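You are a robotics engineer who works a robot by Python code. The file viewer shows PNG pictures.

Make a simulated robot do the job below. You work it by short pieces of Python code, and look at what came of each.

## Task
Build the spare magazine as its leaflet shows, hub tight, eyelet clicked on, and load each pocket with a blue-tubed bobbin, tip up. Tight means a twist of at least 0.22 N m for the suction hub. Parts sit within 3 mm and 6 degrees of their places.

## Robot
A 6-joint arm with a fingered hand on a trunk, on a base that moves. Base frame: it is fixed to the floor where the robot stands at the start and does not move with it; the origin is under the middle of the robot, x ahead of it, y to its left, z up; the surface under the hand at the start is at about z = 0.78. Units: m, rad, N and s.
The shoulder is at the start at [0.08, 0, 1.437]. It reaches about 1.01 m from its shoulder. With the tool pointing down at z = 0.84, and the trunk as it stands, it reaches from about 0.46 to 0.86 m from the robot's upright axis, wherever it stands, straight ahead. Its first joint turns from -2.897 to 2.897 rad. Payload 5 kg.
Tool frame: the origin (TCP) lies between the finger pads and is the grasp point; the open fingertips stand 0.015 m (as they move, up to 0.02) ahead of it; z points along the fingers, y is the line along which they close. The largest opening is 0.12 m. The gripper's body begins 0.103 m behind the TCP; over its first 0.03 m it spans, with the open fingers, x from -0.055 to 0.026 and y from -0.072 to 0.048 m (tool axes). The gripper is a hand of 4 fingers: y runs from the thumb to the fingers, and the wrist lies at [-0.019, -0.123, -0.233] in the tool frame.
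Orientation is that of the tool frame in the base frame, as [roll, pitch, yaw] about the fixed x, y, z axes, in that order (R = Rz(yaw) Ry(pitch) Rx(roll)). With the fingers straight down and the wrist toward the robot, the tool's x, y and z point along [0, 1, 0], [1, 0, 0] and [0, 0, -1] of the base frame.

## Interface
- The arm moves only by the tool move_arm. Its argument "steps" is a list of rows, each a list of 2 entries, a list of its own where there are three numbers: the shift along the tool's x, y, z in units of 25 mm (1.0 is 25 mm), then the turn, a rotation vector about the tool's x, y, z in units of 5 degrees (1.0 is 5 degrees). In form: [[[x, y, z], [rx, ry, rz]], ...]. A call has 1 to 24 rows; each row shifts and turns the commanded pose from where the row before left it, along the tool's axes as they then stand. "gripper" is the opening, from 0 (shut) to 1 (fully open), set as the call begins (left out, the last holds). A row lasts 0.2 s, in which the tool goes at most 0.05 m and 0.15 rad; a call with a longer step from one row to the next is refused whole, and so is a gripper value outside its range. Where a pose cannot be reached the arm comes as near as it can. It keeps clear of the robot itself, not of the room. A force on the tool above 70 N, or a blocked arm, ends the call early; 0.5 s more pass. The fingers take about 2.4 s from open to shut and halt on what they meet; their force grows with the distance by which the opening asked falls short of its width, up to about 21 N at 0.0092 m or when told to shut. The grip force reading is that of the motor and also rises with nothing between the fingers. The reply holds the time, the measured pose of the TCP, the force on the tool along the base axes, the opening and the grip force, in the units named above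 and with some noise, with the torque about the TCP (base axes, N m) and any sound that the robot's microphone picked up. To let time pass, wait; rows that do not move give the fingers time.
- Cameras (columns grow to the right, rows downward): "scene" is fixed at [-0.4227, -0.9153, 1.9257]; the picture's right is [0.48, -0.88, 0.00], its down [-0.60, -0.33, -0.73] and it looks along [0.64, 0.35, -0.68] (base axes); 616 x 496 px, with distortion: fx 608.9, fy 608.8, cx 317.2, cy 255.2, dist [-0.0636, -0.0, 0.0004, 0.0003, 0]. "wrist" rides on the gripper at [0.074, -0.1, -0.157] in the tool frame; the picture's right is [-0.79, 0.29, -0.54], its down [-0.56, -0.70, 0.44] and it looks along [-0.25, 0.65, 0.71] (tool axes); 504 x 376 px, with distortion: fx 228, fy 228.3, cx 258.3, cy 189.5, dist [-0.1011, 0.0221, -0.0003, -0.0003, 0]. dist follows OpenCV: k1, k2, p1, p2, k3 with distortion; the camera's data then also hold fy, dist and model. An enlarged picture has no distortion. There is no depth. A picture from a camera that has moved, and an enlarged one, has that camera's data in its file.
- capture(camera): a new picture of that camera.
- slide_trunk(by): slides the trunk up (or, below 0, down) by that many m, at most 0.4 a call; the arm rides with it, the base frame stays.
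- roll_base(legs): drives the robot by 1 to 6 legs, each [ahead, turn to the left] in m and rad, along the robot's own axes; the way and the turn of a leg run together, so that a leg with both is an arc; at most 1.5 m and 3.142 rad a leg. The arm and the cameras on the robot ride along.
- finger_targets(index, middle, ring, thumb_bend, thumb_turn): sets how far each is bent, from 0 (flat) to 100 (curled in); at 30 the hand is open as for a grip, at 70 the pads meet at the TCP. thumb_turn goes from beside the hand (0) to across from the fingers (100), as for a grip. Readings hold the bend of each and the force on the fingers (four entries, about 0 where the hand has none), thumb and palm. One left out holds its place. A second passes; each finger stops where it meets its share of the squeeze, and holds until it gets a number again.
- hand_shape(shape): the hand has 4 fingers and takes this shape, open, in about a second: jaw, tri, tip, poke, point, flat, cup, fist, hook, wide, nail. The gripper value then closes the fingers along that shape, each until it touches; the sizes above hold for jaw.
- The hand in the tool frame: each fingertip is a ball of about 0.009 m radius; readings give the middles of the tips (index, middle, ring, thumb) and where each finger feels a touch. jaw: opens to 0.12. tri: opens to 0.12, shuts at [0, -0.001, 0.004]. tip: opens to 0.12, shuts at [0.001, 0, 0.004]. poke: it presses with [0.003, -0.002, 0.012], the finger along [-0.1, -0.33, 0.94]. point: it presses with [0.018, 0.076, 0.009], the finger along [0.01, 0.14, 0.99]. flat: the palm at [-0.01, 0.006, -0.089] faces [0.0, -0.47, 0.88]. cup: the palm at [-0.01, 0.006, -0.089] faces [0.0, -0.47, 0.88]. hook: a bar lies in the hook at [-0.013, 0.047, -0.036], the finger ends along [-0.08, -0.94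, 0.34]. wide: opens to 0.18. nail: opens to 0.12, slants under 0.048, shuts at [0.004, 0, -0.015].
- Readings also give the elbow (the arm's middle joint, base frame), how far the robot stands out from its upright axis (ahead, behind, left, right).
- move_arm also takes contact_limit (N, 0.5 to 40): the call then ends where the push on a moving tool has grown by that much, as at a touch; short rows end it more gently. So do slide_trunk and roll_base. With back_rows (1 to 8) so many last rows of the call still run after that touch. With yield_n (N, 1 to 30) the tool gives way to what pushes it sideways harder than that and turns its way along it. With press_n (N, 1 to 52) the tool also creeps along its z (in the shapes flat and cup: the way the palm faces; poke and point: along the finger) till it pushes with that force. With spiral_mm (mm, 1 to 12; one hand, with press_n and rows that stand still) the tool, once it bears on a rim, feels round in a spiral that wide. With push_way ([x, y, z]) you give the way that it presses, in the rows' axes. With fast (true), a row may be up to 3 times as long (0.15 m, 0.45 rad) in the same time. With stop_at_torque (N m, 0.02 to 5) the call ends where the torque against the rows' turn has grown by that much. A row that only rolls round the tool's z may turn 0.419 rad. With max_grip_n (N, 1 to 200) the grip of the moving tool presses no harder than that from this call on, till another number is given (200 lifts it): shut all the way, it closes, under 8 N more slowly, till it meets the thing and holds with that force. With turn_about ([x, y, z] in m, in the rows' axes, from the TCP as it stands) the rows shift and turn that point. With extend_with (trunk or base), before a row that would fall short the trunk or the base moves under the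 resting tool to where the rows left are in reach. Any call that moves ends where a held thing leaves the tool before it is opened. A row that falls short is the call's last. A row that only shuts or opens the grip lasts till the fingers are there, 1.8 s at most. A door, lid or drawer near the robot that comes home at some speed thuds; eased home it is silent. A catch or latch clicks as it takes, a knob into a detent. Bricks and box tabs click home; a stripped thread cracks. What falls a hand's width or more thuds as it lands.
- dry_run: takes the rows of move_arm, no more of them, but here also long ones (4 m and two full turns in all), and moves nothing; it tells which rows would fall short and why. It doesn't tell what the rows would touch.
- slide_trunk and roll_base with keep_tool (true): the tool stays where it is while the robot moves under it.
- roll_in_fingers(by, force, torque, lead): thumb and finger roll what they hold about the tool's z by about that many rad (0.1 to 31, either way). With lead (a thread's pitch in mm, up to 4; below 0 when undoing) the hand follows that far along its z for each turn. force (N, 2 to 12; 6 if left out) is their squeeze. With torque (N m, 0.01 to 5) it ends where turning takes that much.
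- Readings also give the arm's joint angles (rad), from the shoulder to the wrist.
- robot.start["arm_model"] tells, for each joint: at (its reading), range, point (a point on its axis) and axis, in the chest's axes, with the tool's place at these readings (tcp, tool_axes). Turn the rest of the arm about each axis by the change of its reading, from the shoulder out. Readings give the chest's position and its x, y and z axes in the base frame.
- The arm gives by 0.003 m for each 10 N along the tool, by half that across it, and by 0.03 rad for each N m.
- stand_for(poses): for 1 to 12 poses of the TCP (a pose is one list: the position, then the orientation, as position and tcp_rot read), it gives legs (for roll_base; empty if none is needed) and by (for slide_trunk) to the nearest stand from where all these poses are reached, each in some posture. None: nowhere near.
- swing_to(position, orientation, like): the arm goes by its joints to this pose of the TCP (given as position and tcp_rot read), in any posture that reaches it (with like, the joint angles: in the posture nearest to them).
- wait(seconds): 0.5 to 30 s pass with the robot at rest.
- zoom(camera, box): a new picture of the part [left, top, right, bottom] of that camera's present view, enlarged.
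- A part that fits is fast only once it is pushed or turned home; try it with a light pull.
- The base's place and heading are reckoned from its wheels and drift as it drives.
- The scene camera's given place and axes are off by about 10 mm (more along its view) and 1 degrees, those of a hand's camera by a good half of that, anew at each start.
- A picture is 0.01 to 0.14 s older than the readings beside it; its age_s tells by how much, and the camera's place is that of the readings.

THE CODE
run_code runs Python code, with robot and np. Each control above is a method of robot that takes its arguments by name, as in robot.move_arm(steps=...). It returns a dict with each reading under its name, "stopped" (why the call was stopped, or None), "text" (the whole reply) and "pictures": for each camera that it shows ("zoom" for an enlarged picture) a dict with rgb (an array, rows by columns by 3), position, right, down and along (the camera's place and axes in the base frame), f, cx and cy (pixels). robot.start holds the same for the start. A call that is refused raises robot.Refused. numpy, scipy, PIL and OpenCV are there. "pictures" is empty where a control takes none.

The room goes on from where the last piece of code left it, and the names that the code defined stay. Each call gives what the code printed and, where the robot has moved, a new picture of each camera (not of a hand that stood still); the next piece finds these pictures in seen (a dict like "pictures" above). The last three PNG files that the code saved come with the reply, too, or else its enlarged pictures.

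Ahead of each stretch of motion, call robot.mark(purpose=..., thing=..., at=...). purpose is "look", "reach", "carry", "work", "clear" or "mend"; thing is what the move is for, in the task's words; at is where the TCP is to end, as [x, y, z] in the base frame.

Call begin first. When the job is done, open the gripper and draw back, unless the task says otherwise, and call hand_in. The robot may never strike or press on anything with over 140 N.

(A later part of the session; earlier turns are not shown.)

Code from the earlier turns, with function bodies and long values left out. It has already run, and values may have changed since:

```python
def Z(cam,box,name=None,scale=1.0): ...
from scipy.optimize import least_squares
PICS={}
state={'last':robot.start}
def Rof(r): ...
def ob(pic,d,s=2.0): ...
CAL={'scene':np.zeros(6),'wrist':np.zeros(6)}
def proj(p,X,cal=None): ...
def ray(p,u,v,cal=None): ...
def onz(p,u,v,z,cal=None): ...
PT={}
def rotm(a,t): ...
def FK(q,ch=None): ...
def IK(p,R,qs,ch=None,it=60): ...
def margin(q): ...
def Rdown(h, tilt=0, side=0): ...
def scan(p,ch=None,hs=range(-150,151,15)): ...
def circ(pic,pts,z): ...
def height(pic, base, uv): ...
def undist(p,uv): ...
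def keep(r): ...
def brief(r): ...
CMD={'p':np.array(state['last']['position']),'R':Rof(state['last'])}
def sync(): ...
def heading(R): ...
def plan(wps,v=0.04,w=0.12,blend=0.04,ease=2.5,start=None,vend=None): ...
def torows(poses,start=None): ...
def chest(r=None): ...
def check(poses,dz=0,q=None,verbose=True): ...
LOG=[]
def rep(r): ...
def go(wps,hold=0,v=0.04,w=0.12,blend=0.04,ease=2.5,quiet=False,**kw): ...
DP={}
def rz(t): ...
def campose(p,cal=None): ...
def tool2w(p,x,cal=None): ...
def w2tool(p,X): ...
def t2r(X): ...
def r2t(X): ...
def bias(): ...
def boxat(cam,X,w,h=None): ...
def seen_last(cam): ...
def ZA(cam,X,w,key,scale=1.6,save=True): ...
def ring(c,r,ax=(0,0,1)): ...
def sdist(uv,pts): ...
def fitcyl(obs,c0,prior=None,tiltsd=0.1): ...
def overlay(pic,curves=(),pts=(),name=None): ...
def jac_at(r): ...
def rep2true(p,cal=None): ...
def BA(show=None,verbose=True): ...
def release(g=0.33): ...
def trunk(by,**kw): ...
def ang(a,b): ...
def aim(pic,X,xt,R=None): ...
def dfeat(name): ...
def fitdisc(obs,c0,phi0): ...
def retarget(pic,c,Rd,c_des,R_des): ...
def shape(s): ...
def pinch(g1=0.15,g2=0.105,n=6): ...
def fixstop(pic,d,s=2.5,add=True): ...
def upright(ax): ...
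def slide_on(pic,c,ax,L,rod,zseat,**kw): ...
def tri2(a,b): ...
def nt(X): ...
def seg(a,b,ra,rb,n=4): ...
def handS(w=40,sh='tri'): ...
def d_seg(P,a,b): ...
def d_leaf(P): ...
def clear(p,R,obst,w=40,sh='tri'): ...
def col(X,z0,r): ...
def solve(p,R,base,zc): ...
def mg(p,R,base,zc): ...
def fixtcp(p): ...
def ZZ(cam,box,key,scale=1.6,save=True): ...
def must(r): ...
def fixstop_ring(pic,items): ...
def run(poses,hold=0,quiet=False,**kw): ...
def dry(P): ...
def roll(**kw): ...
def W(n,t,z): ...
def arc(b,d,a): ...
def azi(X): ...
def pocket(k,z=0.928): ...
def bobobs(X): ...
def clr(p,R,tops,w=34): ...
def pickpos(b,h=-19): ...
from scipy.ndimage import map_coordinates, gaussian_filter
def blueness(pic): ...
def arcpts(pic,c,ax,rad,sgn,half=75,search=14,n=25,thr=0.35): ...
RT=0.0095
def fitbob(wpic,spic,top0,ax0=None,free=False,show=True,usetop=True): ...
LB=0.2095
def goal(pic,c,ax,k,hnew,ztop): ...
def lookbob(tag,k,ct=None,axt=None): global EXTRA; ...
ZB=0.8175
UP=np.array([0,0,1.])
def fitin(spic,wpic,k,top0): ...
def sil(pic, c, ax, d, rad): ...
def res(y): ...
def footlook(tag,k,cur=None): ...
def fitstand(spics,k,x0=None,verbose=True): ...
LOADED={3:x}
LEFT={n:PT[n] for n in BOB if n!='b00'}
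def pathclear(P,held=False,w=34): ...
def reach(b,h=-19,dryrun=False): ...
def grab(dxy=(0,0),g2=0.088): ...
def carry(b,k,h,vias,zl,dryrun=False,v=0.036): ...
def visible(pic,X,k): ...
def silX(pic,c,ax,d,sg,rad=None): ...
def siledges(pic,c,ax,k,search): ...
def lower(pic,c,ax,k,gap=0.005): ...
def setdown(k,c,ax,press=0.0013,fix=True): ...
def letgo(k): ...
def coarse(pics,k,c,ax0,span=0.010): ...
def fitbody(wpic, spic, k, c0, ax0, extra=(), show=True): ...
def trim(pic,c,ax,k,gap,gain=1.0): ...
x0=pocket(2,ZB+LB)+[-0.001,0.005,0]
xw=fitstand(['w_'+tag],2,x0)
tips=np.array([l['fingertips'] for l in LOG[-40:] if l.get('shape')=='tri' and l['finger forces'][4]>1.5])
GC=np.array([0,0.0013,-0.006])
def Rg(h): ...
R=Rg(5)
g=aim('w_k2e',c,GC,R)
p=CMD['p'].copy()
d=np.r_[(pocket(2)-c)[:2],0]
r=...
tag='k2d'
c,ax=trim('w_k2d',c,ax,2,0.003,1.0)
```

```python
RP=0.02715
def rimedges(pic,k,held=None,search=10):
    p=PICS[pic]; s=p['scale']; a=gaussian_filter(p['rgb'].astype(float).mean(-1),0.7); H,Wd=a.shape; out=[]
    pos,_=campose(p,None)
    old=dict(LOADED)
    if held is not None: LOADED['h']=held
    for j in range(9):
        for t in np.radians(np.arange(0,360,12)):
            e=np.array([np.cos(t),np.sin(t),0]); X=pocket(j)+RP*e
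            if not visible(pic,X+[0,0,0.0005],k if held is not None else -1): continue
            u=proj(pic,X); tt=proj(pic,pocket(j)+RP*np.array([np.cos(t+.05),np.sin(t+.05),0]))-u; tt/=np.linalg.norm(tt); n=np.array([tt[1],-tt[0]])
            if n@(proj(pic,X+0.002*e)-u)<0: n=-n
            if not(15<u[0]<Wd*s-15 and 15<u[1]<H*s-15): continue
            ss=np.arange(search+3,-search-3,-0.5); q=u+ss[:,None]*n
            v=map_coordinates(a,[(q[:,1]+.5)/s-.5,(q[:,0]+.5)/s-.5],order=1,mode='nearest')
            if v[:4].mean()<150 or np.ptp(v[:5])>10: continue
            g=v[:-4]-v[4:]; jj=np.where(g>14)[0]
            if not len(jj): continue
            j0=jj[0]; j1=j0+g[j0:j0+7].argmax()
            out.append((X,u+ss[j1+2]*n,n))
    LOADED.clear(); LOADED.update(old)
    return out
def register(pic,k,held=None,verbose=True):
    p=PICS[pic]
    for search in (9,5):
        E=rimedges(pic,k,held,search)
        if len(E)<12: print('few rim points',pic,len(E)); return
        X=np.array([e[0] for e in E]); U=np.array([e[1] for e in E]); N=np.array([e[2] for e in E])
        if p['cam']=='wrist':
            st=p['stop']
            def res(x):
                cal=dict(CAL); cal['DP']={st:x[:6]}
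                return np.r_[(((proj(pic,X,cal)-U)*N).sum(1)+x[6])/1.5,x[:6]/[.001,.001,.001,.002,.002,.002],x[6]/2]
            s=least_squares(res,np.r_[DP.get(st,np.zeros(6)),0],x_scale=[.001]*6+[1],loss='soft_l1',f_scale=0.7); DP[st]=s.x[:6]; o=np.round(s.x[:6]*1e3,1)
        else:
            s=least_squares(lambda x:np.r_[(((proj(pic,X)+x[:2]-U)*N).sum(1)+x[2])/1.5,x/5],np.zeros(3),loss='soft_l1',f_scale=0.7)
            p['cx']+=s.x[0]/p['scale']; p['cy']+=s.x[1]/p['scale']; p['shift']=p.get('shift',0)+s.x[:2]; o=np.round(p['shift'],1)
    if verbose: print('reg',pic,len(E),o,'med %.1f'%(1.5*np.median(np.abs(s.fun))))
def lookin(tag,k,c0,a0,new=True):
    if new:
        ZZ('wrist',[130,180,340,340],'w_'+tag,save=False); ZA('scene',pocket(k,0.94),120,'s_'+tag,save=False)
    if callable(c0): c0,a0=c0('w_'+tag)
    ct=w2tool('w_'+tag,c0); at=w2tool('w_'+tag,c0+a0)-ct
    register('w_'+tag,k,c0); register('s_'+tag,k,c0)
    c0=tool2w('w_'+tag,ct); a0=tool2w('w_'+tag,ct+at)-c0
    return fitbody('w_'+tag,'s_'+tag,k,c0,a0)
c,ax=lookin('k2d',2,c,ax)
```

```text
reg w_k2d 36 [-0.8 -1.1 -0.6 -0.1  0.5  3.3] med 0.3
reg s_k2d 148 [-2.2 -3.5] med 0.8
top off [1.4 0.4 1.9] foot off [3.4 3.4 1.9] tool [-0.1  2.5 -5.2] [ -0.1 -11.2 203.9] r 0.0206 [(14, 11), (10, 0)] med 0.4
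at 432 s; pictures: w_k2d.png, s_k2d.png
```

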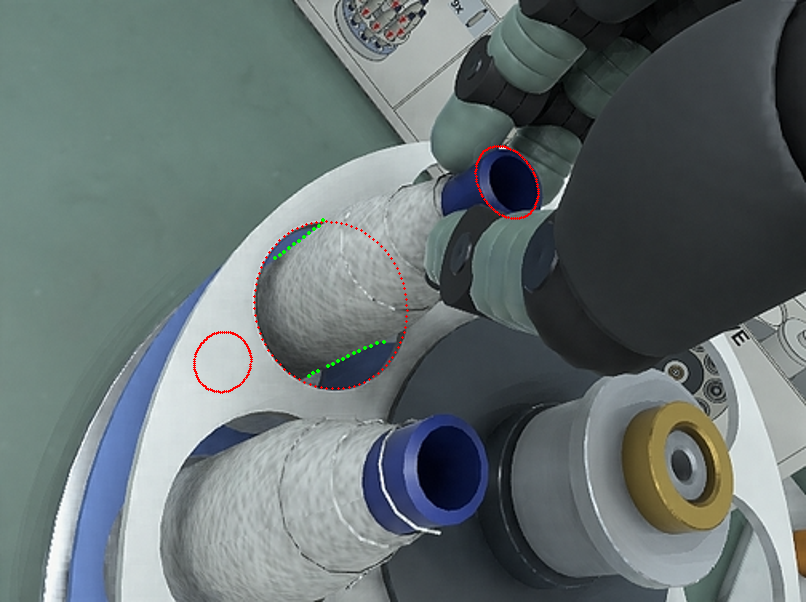

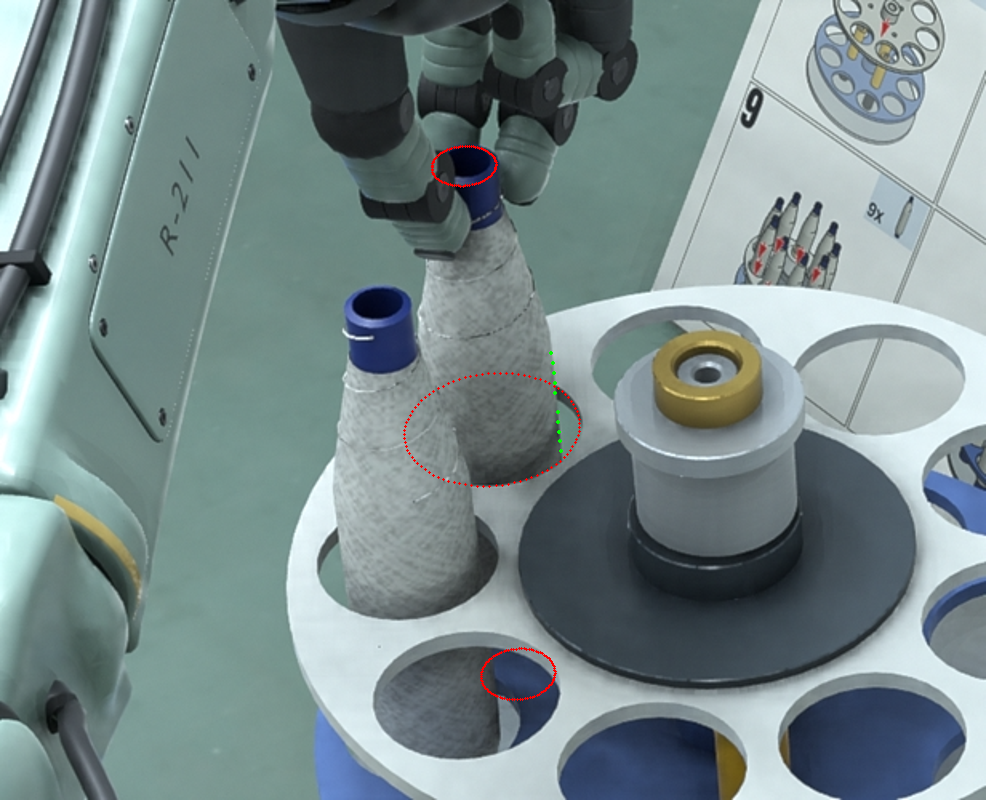

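```python
def held(pic,c,ax):
    ct=w2tool(pic,c); at=w2tool(pic,c+ax)-ct
    return lambda p:(tool2w(p,ct),tool2w(p,ct+at)-tool2w(p,ct))
H=held('w_k2d',c,ax)
p=CMD['p'].copy(); R=CMD['R']; d=np.array([-0.0032,-0.0026,0])
robot.mark(purpose='mend',thing='blue-tubed bobbin',at=(p+d-[0,0,0.0055]).tolist())
r=run([(p+d*0.5,R),(p+d,R),(p+d-[0,0,0.0012],R),(p+d-[0,0,0.0027],R),(p+d-[0,0,0.0042],R),(p+d-[0,0,0.0057],R)],hold=2); print(r['fingertips'])
c,ax=lookin('k2d',2,H,None)
```

```text
t 433.4 pos [0.5163, -0.1735, 1.0191] h 5.3 err mm [-1.1 -0.3  0.6] rot mrad [ 0.1 -0.2  6.3] F [-0.5, -0.9, 1.8] T [0.0, -0.01, 0.04] w 0.012 gf 6.1 ff [1.8, 3.4, 0.0, 0.0, 5.2, 0.0]
   {'mean force': [-0.5, 0.32, 0.91], 'touch': [[0.0055, 0.0061, 0.0039], [-0.0066, 0.0099, 0.0043], None, [-0.0002, -0.0075, 0.0039]], "joints allow a turn about the tool's z of": [1.571, -1.92]}
[[0.0108, 0.0129, 0.005], [-0.0109, 0.0151, 0.0049], [-0.0324, -0.0045, -0.0776], [0.0005, -0.0157, 0.003]]
reg w_k2d 40 [ 0.4  0.1 -1.4  0.7  0.1  4.3] med 0.3
reg s_k2d 148 [-2.2 -3.5] med 0.8
top off [-2.9 -2.  -2.4] foot off [-1.2  0.  -2.4] tool [-0.3  2.3 -5.9] [ -1.1 -11.7 203.1] r 0.0206 [(3, 14), (8, 0)] med 0.5
at 433 s; pictures: scene, wrist, w_k2d.png, s_k2d.png
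```

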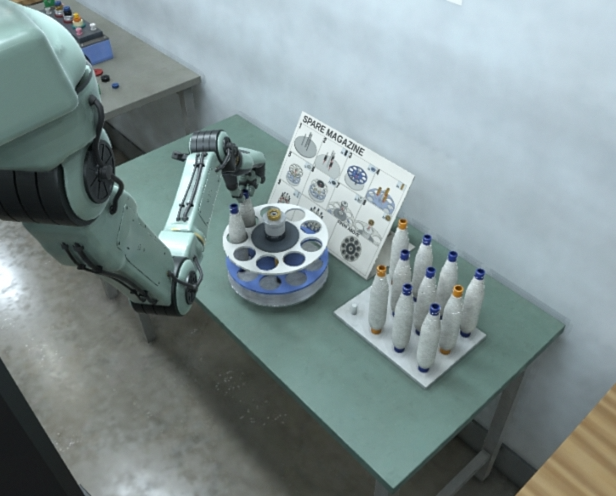

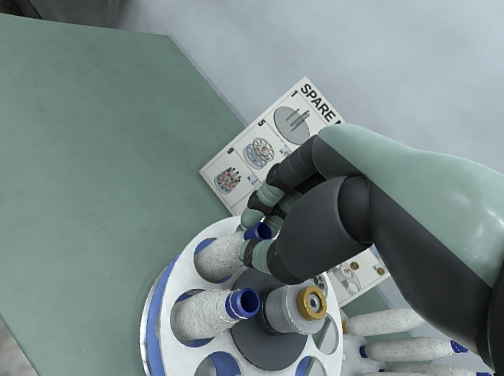

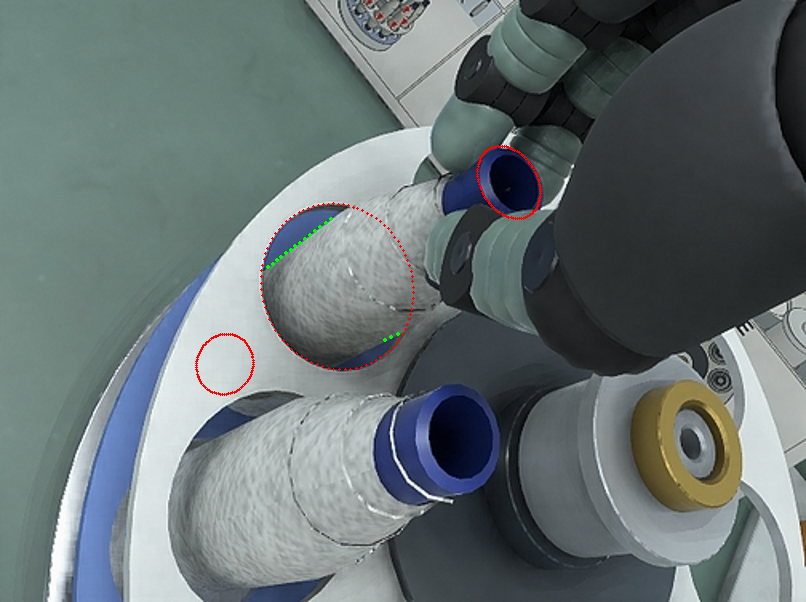

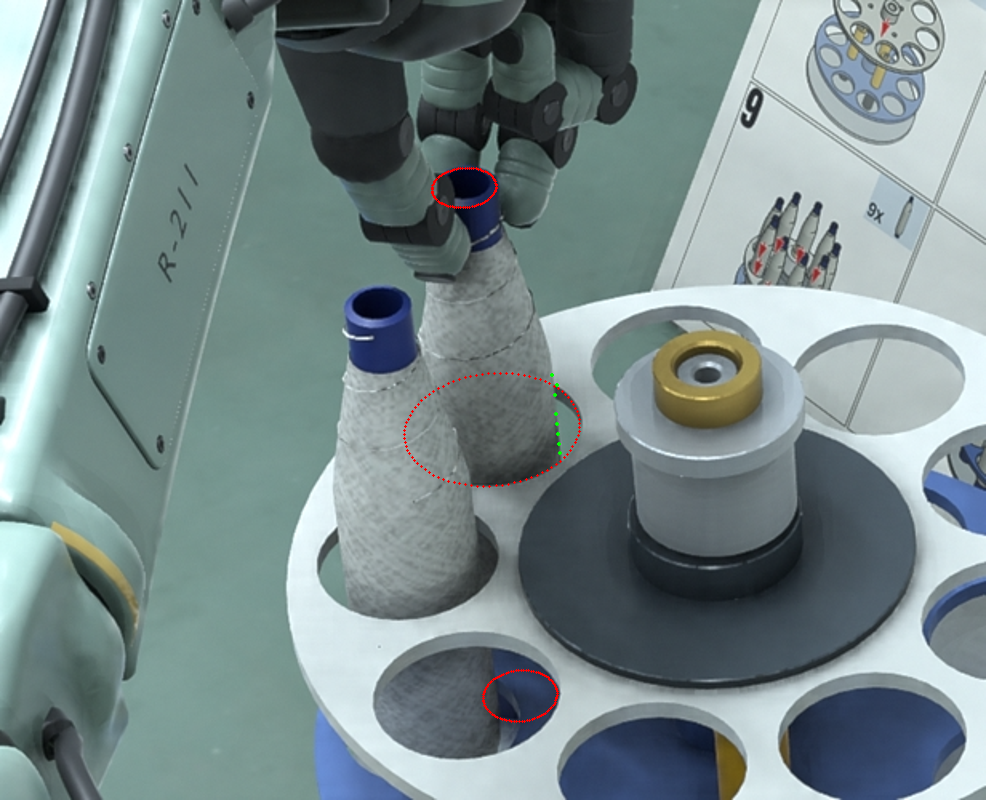

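```python
ZT=1.025
def letgo(k,g=0.26):
    robot.mark(purpose='clear',thing='blue-tubed bobbin',at=CMD['p'].tolist())
    r=release(g); rep(r)
    c,ax=lookin('k%de'%k,k,pocket(k,ZT),UP); LOADED[k]=c
    return c,ax
c,ax=letgo(2)
```

```text
t 435.1 pos [0.5166, -0.1739, 1.0182] h 5.3 err mm [-0.8 -0.7 -0.3] rot mrad [ 0.1 -0.2  6.3] F [-0.1, -0.3, -0.1] T [-0.02, -0.02, -0.03] w 0.0311 gf 0.1 ff [0.0, 0.1, 0.0, 0.0, 0.1, 0.0]
   {'mean force': [0.17, 0.09, 0.88], "joints allow a turn about the tool's z of": [1.571, -1.92]}
reg w_k2e 43 [ 0.9 -0.1 -1.5  0.1  0.3  4.6] med 0.2
reg s_k2e 148 [-2.2 -3.5] med 0.8
top off [-2.2  0.1 -1.5] foot off [-0.9  0.5 -1.5] tool [ 1.9  3.3 -7.8] [ -0.9 -11.1 201.2] r 0.0206 [(6, 13), (8, 0)] med 0.4
at 435 s; pictures: scene, wrist, w_k2e.png, s_k2e.png
```

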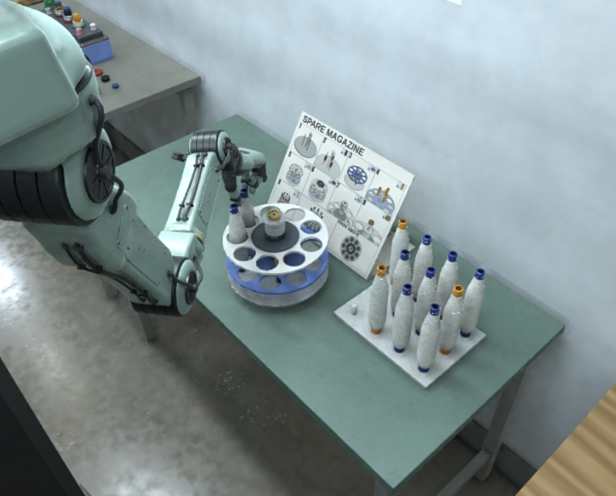

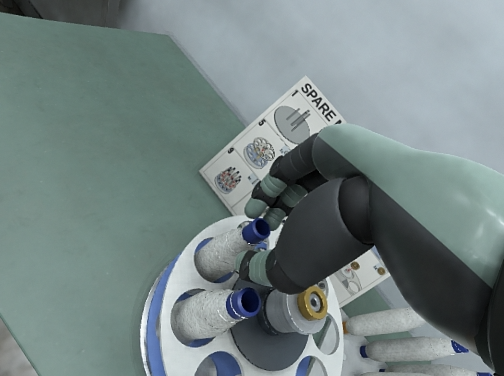

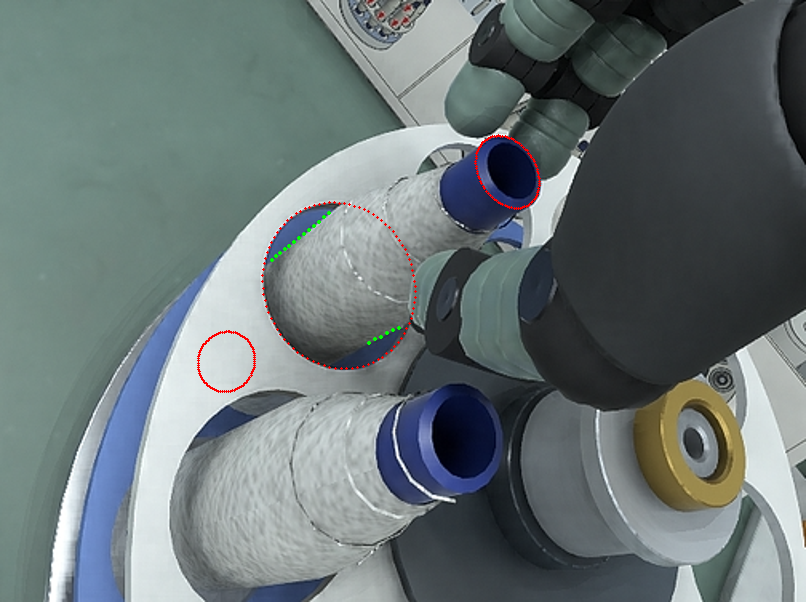

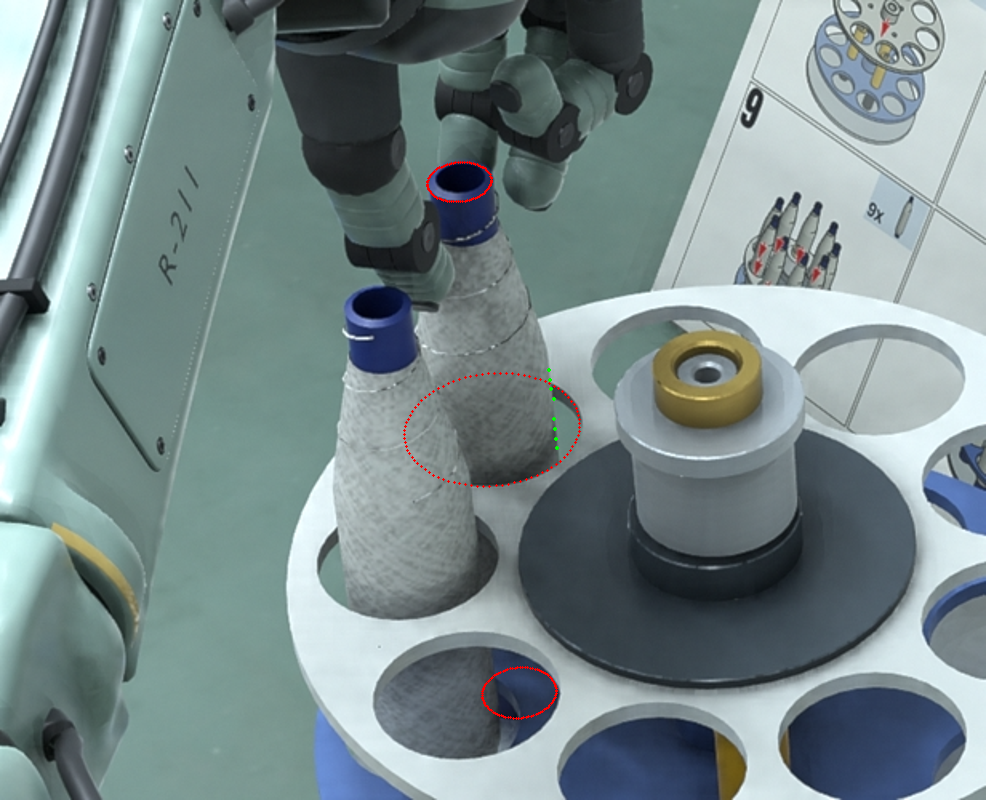

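```python
def Rg(h): return Rdown(h,-3.3,0)
GC=np.array([0,0.0018,-0.0062])
def pickpos(b,h=-19): return t2r(PT[b])-Rg(h)@GC
def reach(b,h=-19,dryrun=False,via=None,gripper=0.28):
    g=pickpos(b,h)+np.array([-0.0008,0.0003,0.0008]); p=CMD['p'].copy()
    P=plan([(np.r_[p[:2],1.080],None)]+([via] if via else [])+[(np.r_[g[:2],1.066],Rg(h)),(g,Rg(h))],v=0.036,blend=0.026,ease=3)
    cl=pathclear(P[2:],w=33); print('clearance',cl); m,e,_=check(P)
    if dryrun: return
    assert e<2e-3 and cl[1]>=3
    robot.mark(purpose='reach',thing='blue-tubed bobbin',at=g.tolist())
    r=run(P,gripper=gripper)
    if r['stopped']: return r
    ZZ('wrist',[200,185,320,275],'w_'+b,save=False); ZA('scene',PT[b],60,'s_'+b,save=False)
    print('in tool (model)',np.round(w2tool('w_'+b,PT[b])*1e3,1))
    xx=tool2w('w_'+b,GC); xx[2]=PT[b][2]-0.0005
    for search in (25,10,6):
        q=arcpts('w_'+b,xx,UP,RT,1,half=95,search=search)
        if len(q)<5: break
        s=least_squares(lambda y:sdist(proj('w_'+b,ring(np.r_[y,xx[2]],RT,UP)),q)/2,xx[:2],x_scale=0.001,loss='soft_l1'); xx[:2]=s.x
    overlay('w_'+b,[ring(xx,RT,UP)],[tool2w('w_'+b,GC)],name='w_'+b)
    state['off']=(w2tool('w_'+b,xx)+w2tool('w_'+b,PT[b]))/2-GC
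    print('in tool (seen)',np.round(w2tool('w_'+b,xx)*1e3,1),len(q),'off',np.round(state['off']*1e3,1))
    return r
r=reach('b11',gripper=0.26)
```

```text
clearance ('b11', 7)
rows 19 margin 0.69 err 0.0000 dq 0.08 elbow low [ 0.0606 -0.3908  1.1834] q end [ 0.1384  0.3672  0.      1.407  -0.0045 -1.0711  0.0072]
t 439.4 pos [0.53, -0.5916, 0.9953] h -18.8 err mm [ 2.3  0.3 -2. ] rot mrad [0.  0.  3.8] F [-0.2, -0.2, 0.0] T [0.01, 0.01, -0.01] w 0.0315 gf 0.0 ff [0.0, 0.0, 0.0, 0.0, 0.0, 0.0]
   {"joints allow a turn about the tool's z of": [1.745, -1.571]}
in tool (model) [-0.7 -0.5 -5.5]
in tool (seen) [-1.3  0.4 -5. ] 25 off [-1.  -1.8  1. ]
at 439 s; pictures: scene, wrist, w_b11.png
```

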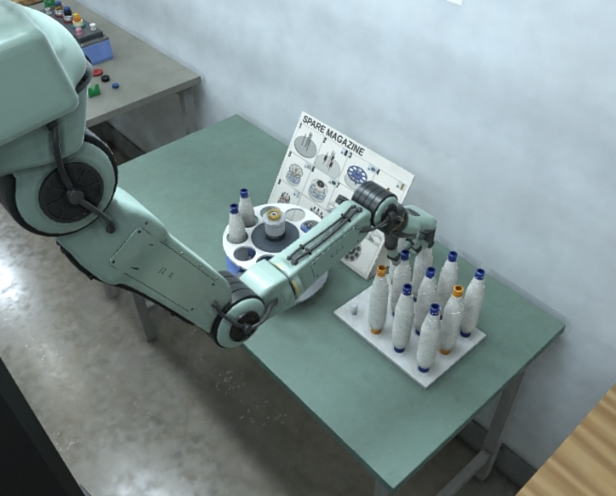

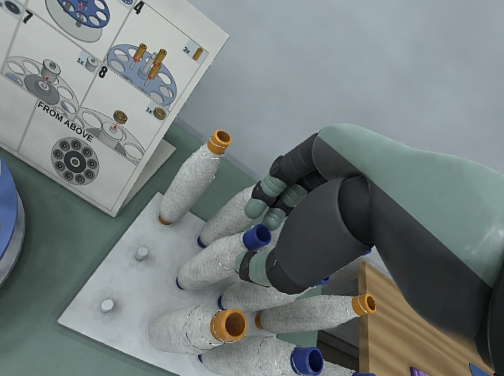

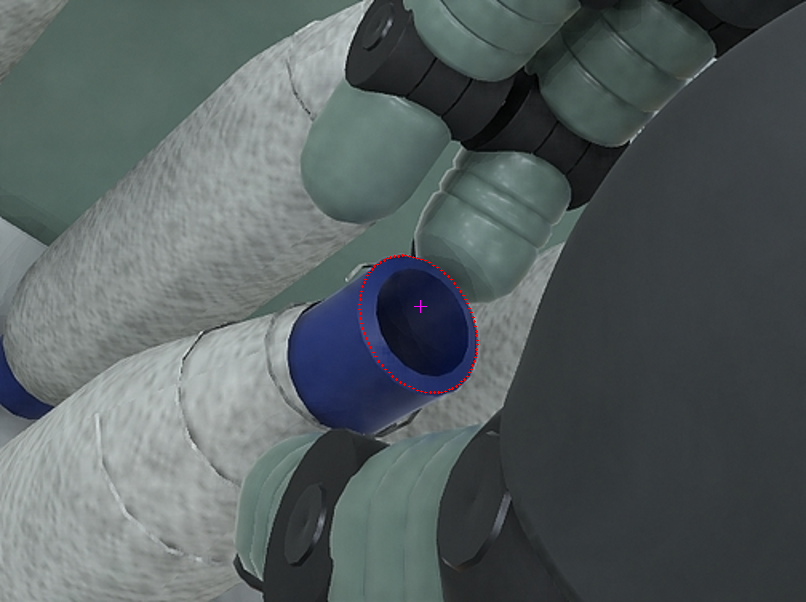

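```python
def grab(d=(0,0,0),g2=0.055):
    d=np.array(d,float); p=CMD['p']+CMD['R']@d
    r=run([(p,CMD['R'])] if np.linalg.norm(d)>0.0008 else [],hold=1,gripper=0.125,max_grip_n=6)
    r=run([],hold=4,gripper=g2,max_grip_n=6)
    if r['finger forces'][4]<3: r=run([],hold=3)
    print(r['fingertips']); state['zp']=r['position'][2]
    return r
def carry(b,k,h,vias,zl,dryrun=False,v=0.036):
    p=CMD['p'].copy(); R=Rg(h)
    K=t2r(pocket(k,1.155))-R@GC
    n=len(vias); h0=heading(CMD['R'])
    wps=[(np.r_[p[:2],zl],None)]+[(t2r(x),Rg(h0+(h-h0)*(i+1)/(n+1))) for i,x in enumerate(vias)]+[(np.r_[K[:2],max(vias[-1][2] if vias else zl,1.165)],R),(K,R)]
    P=plan(wps,v=v,blend=0.045,ease=3.5)
    LEFT.pop(b,None)
    cl=pathclear(P,held=True); print('clearance',cl); m,e,_=check(P)
    if dryrun: return P
    assert e<2e-3 and cl[1]>=15
    robot.mark(purpose='carry',thing='blue-tubed bobbin',at=np.r_[K[:2],1.019].tolist())
    r=run(P,hold=1 if len(P)<24 else 0); print(r['fingertips'])
    return r
def hoverlook(k):
    tag='k%d'%k
    ZZ('wrist',[120,170,340,340],'w_'+tag,save=False)
    top=tool2w('w_'+tag,GC+[0,0,0.001])
    ZA('scene',top-[0,0,0.14],160,'s_'+tag,save=False)
    return lookin(tag,k,top,UP,new=False)
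r=grab(state['off'])
if r['finger forces'][4]>2.5:
    r=carry('b11',1,5,[(0.587,-0.40,1.175)],1.17)
    c,ax=hoverlook(1)
```

```text
t 440.2 pos [0.5282, -0.592, 0.9938] h -18.8 err mm [ 2.5  0.2 -2.5] rot mrad [0.  0.  3.8] F [0.7, -0.1, 0.5] T [-0.01, 0.0, 0.0] w 0.0171 gf 0.0 ff [0.1, 0.1, 0.0, 0.0, 0.0, 0.0]
   {"joints allow a turn about the tool's z of": [1.745, -1.571]}
t 441.4 pos [0.5281, -0.5921, 0.9939] h -18.8 err mm [ 2.4  0.1 -2.4] rot mrad [1.6 1.6 3.8] F [0.5, -0.2, 1.4] T [0.0, 0.0, -0.04] w 0.0114 gf 4.4 ff [1.0, 3.0, 0.1, 0.0, 3.8, 0.1]
   {'mean force': [-0.11, -0.08, 0.28], 'touch': [[0.0057, 0.0088, 0.0043], [-0.0057, 0.0094, 0.0055], None, [-0.0012, -0.007, 0.0037]], "joints allow a turn about the tool's z of": [1.745, -1.571]}
[[0.0118, 0.014, 0.0043], [-0.0116, 0.015, 0.0051], [-0.0327, -0.0086, -0.0731], [-0.0006, -0.0162, 0.0039]]
clearance ('2', 23)
rows 21 margin 0.48 err 0.0000 dq 0.09 elbow low [ 0.0683 -0.457   1.1914] q end [-0.4783  0.5813  0.      1.5088 -0.1334 -1.3988  0.1797]
t 445.9 pos [0.5785, -0.2032, 1.1467] h 5.0 err mm [ 1.4  0.7 -2. ] rot mrad [ 2.1 -0.8 -0.1] F [0.4, 0.3, -0.7] T [-0.02, 0.0, -0.02] w 0.0118 gf 6.0 ff [2.0, 3.2, 0.0, 0.0, 5.0, 0.0]
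   {'touch': [[0.0069, 0.0082, 0.0048], [-0.0066, 0.0103, 0.0077], None, [-0.0002, -0.0066, 0.0046]], "joints allow a turn about the tool's z of": [1.571, -1.745]}
[[0.0107, 0.0138, 0.0041], [-0.0125, 0.0135, 0.0045], [-0.0326, -0.0053, -0.0776], [-0.0003, -0.0153, 0.0033]]
reg w_k1 72 [-0.8  1.1 -1.3  1.2  0.5  4. ] med 0.2
reg s_k1 106 [-0.6 -2.8] med 0.6
top off [  2.1   0.9 125.8] foot off [ -1.9   1.2 125.9] tool [ 0.7  2.7 -6.2] [  1.2 -13.6 202.6] r 0.0207 [(19, 21), (26, 25)] med 0.3
at 446 s; pictures: scene, wrist, w_k1.png, s_k1.png
```

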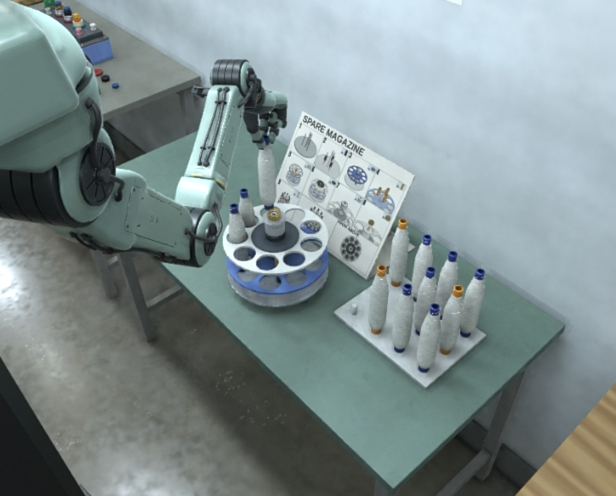

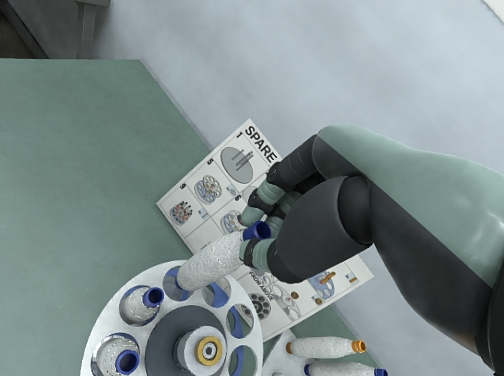

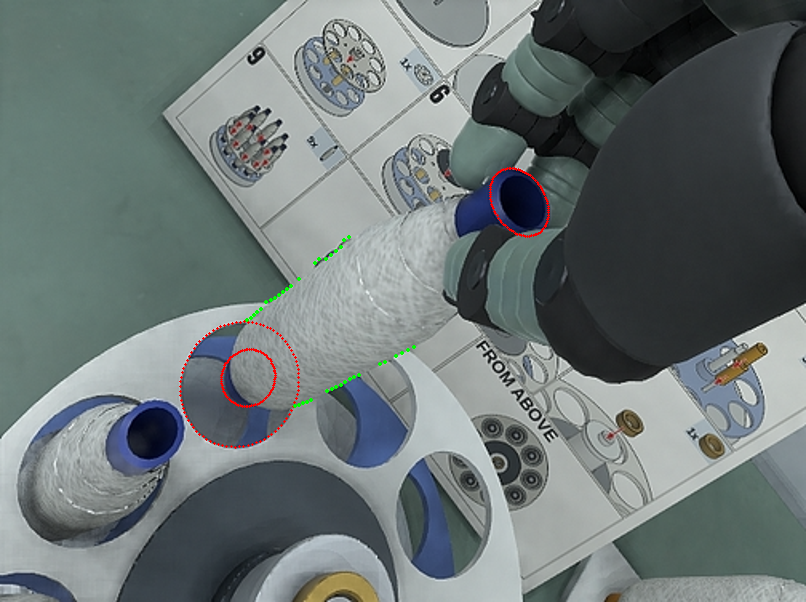

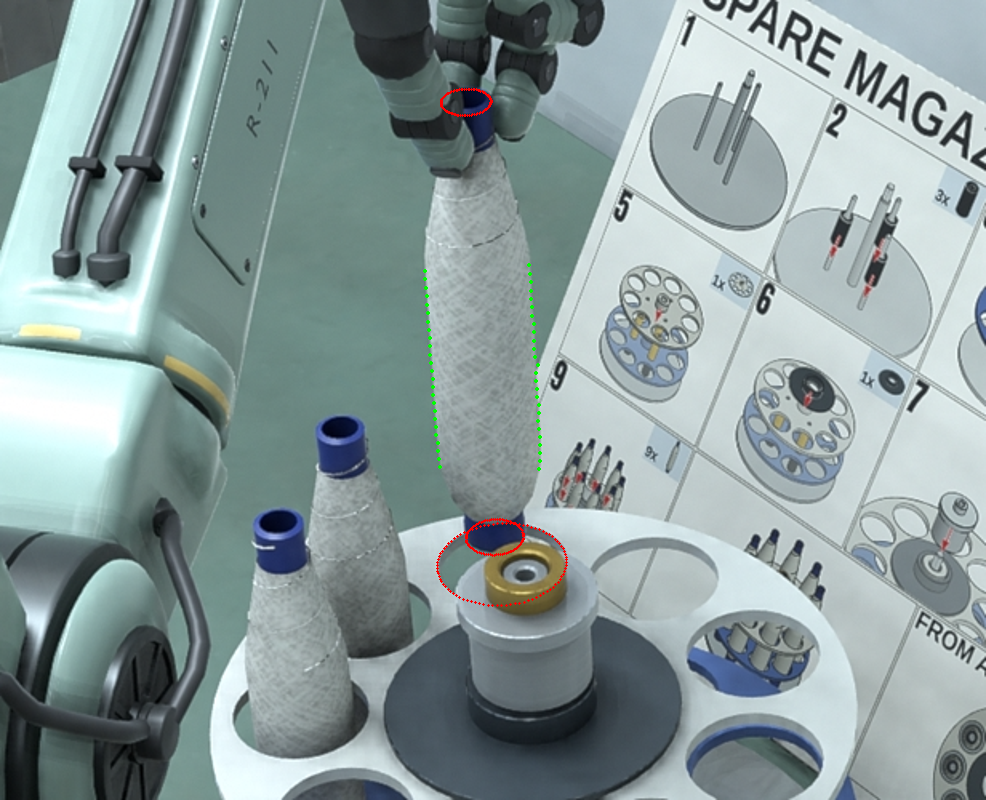

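```python
def lower(pic,c,ax,k,gap=0.005,gain=0.8):
    a=UP+(ax-UP)*gain; a/=np.linalg.norm(a)
    # aim the foot at the axis
    Rd=upright(a); foot=c-ax*LB; cdes=pocket(k,ZT+gap); cdes[:2]+=((Rd@ax)*LB)[:2]
    p1,R1=retarget(pic,c,Rd.T,cdes,np.eye(3)); p=CMD['p']
    H=held(pic,c,ax)
    r=go([(np.r_[p1[:2],p[2]-0.02],R1),(p1,R1)],v=0.02,blend=0.01,ease=3,hold=1); print(r['fingertips'],'gap by height %.1f'%((r['position'][2]-state['zp']-0.0247)*1e3))
    c,ax=lookin('k%dd'%k,k,H,None)
    c0,a0=H('w_k%dd'%k); print('foot if unchanged in the grip',np.round((c0-a0*LB-pocket(k,ZB))*1e3,1))
    return c,ax
c,ax=lower('w_k1',c,ax,1)
```

```text
t 448.2 pos [0.5758, -0.2059, 1.0255] h 5.0 err mm [-0.1 -1.1 -0.3] rot mrad [-0.1  2.8 -0.1] F [-0.2, -0.5, -0.4] T [0.02, -0.01, 0.0] w 0.0113 gf 6.1 ff [2.2, 2.8, 0.0, 0.1, 4.6, 0.0]
   {'touch': [[0.007, 0.0091, 0.0039], [-0.0055, 0.0079, 0.0052], None, [-0.0006, -0.0077, 0.0037]], "joints allow a turn about the tool's z of": [1.396, -1.396]}
[[0.0107, 0.0138, 0.0041], [-0.0117, 0.0128, 0.0049], [-0.0326, -0.0053, -0.0776], [-0.0008, -0.0141, 0.0036]] gap by height 6.9
reg w_k1d 56 [-0.8 -0.8 -1.9  0.1  0.2  2.6] med 0.3
reg s_k1d 142 [-1.2 -3.2] med 0.7
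top off [ 1.  -0.9  3.4] foot off [-1.7  1.5  3.4] tool [ 1.   2.9 -6.2] [  4.3 -14.6 202.6] r 0.0206 [(9, 9), (4, 6)] med 0.5
foot if unchanged in the grip [-0.5 -1.5  3.4]
at 448 s; pictures: scene, wrist, w_k1d.png, s_k1d.png
```

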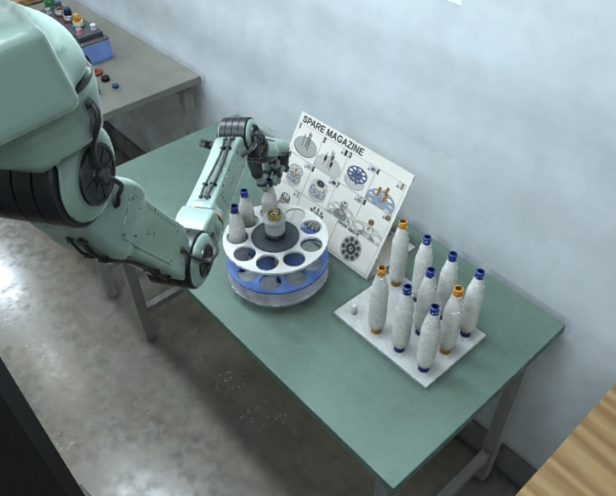

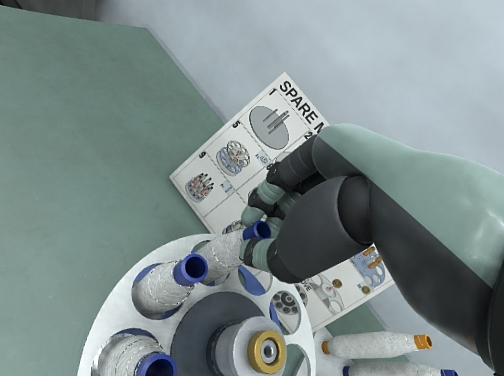

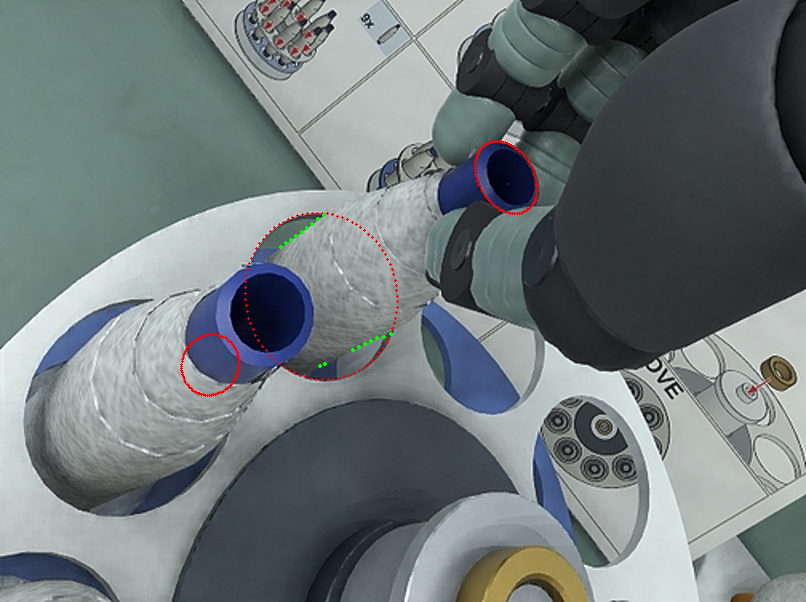

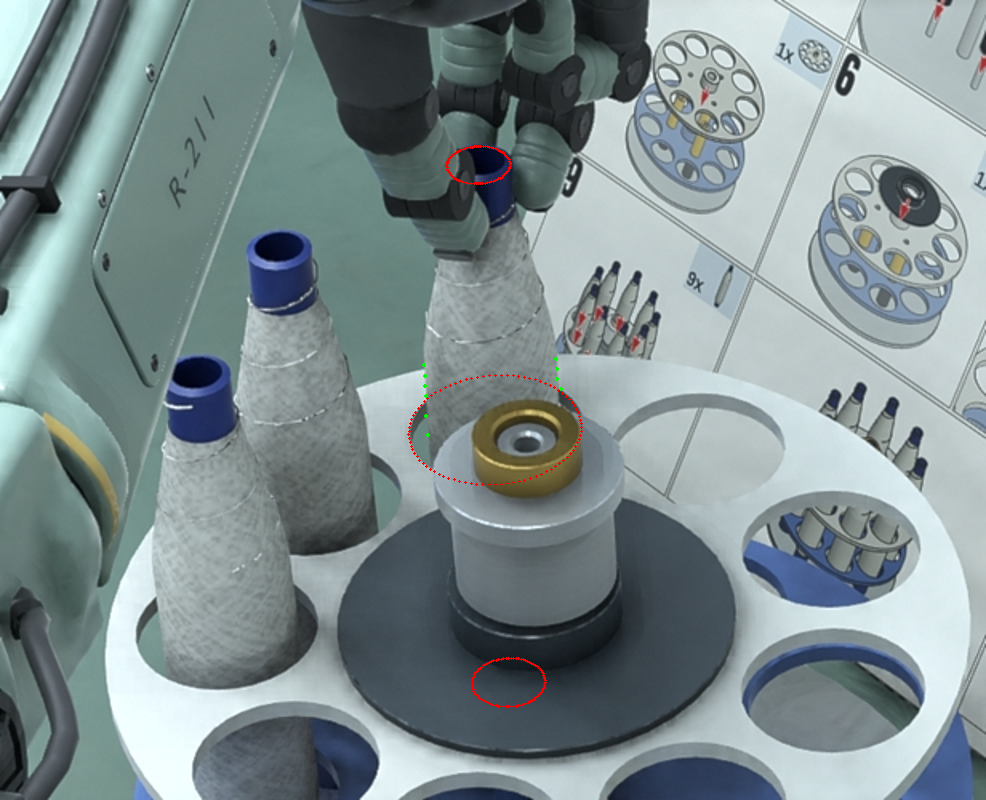

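```python
def setdown(k,pic,c,ax,dxy=None,press=0.0015,auto=2.2,g=0.26):
    foot=c-ax*LB; d=(pocket(k)-foot)[:2] if dxy is None else np.array(dxy)
    gap=0.65*(c[2]-ZT)+0.35*(state['last']['position'][2]-state['zp']-0.0247)
    d=np.r_[d,0]*(np.linalg.norm(d)>0.0007); H=held(pic,c,ax)
    p=CMD['p'].copy(); R=CMD['R']; tot=max(gap,0)+press; n=max(3,int(np.ceil(tot/0.0016))); m=2 if np.linalg.norm(d)>0.0015 else 1
    P=[(p+d*min(1,(i+1)/m)-[0,0,tot*(i+1)/n],R) for i in range(n)]
    r=run(P,hold=3); print(r['fingertips'])
    c,ax=lookin('k%dd'%k,k,H,None)
    off=np.linalg.norm((c-ax*LB-pocket(k))[:2])*1e3
    if (r['stopped'] and 'left the tool' not in r['stopped']) or r.get('mean force',[0,0,0])[2]<0.1 or off>auto:
        print('holding on'); return c,ax
    return letgo(k,g)
c,ax=setdown(1,'w_k1d',c,ax,dxy=(0.0013,-0.0008))
```

```text
t 449.9 pos [0.5785, -0.2056, 1.0178] h 5.1 err mm [ 1.3  0.  -0.6] rot mrad [2.1 1.  2. ] F [0.8, 0.4, 0.4] T [0.0, -0.03, 0.0] w 0.012 gf 6.2 ff [2.2, 3.1, 0.0, 0.1, 4.8, 0.0]
   {'mean force': [-0.26, -0.08, 1.51], 'touch': [[0.0069, 0.0089, 0.0038], [-0.0059, 0.0084, 0.0058], None, [-0.001, -0.0072, 0.0036]], "joints allow a turn about the tool's z of": [1.222, -1.396]}
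[[0.0107, 0.0138, 0.0041], [-0.0117, 0.0128, 0.0049], [-0.0326, -0.0053, -0.0776], [-0.0004, -0.0141, 0.0034]]
reg w_k1d 57 [ 1.3 -0.4 -1.4  0.1 -0.3  3.4] med 0.3
reg s_k1d 142 [-1.2 -3.2] med 0.7
top off [ 2.6 -1.3 -2.2] foot off [-1.4  1.2 -2.1] tool [ 0.8  3.2 -6.2] [  4.1 -15.7 202.5] r 0.0205 [(9, 7), (3, 5)] med 0.3
t 451.6 pos [0.5772, -0.2058, 1.0178] h 5.1 err mm [ 0.  -0.2 -0.6] rot mrad [2.1 1.  2. ] F [-0.3, -0.1, 0.0] T [0.0, 0.01, 0.02] w 0.0315 gf 0.0 ff [0.0, 0.0, 0.0, 0.1, 0.0, 0.0]
   {'mean force': [0.06, -0.15, 0.72], "joints allow a turn about the tool's z of": [1.222, -1.396]}
reg w_k1e 44 [-0.1  0.5 -0.3  0.2 -0.1  4. ] med 0.2
reg s_k1e 140 [-1.3 -3.2] med 0.7
top off [-1.4  0.7 -1.3] foot off [-4.6  3.7 -1.2] tool [ 3.2 -0.1 -8.4] [  6.8 -18.4 200.2] r 0.0203 [(8, 6), (3, 7)] med 0.9
at 452 s; pictures: scene, wrist, s_k1d.png, w_k1e.png, s_k1e.png
```

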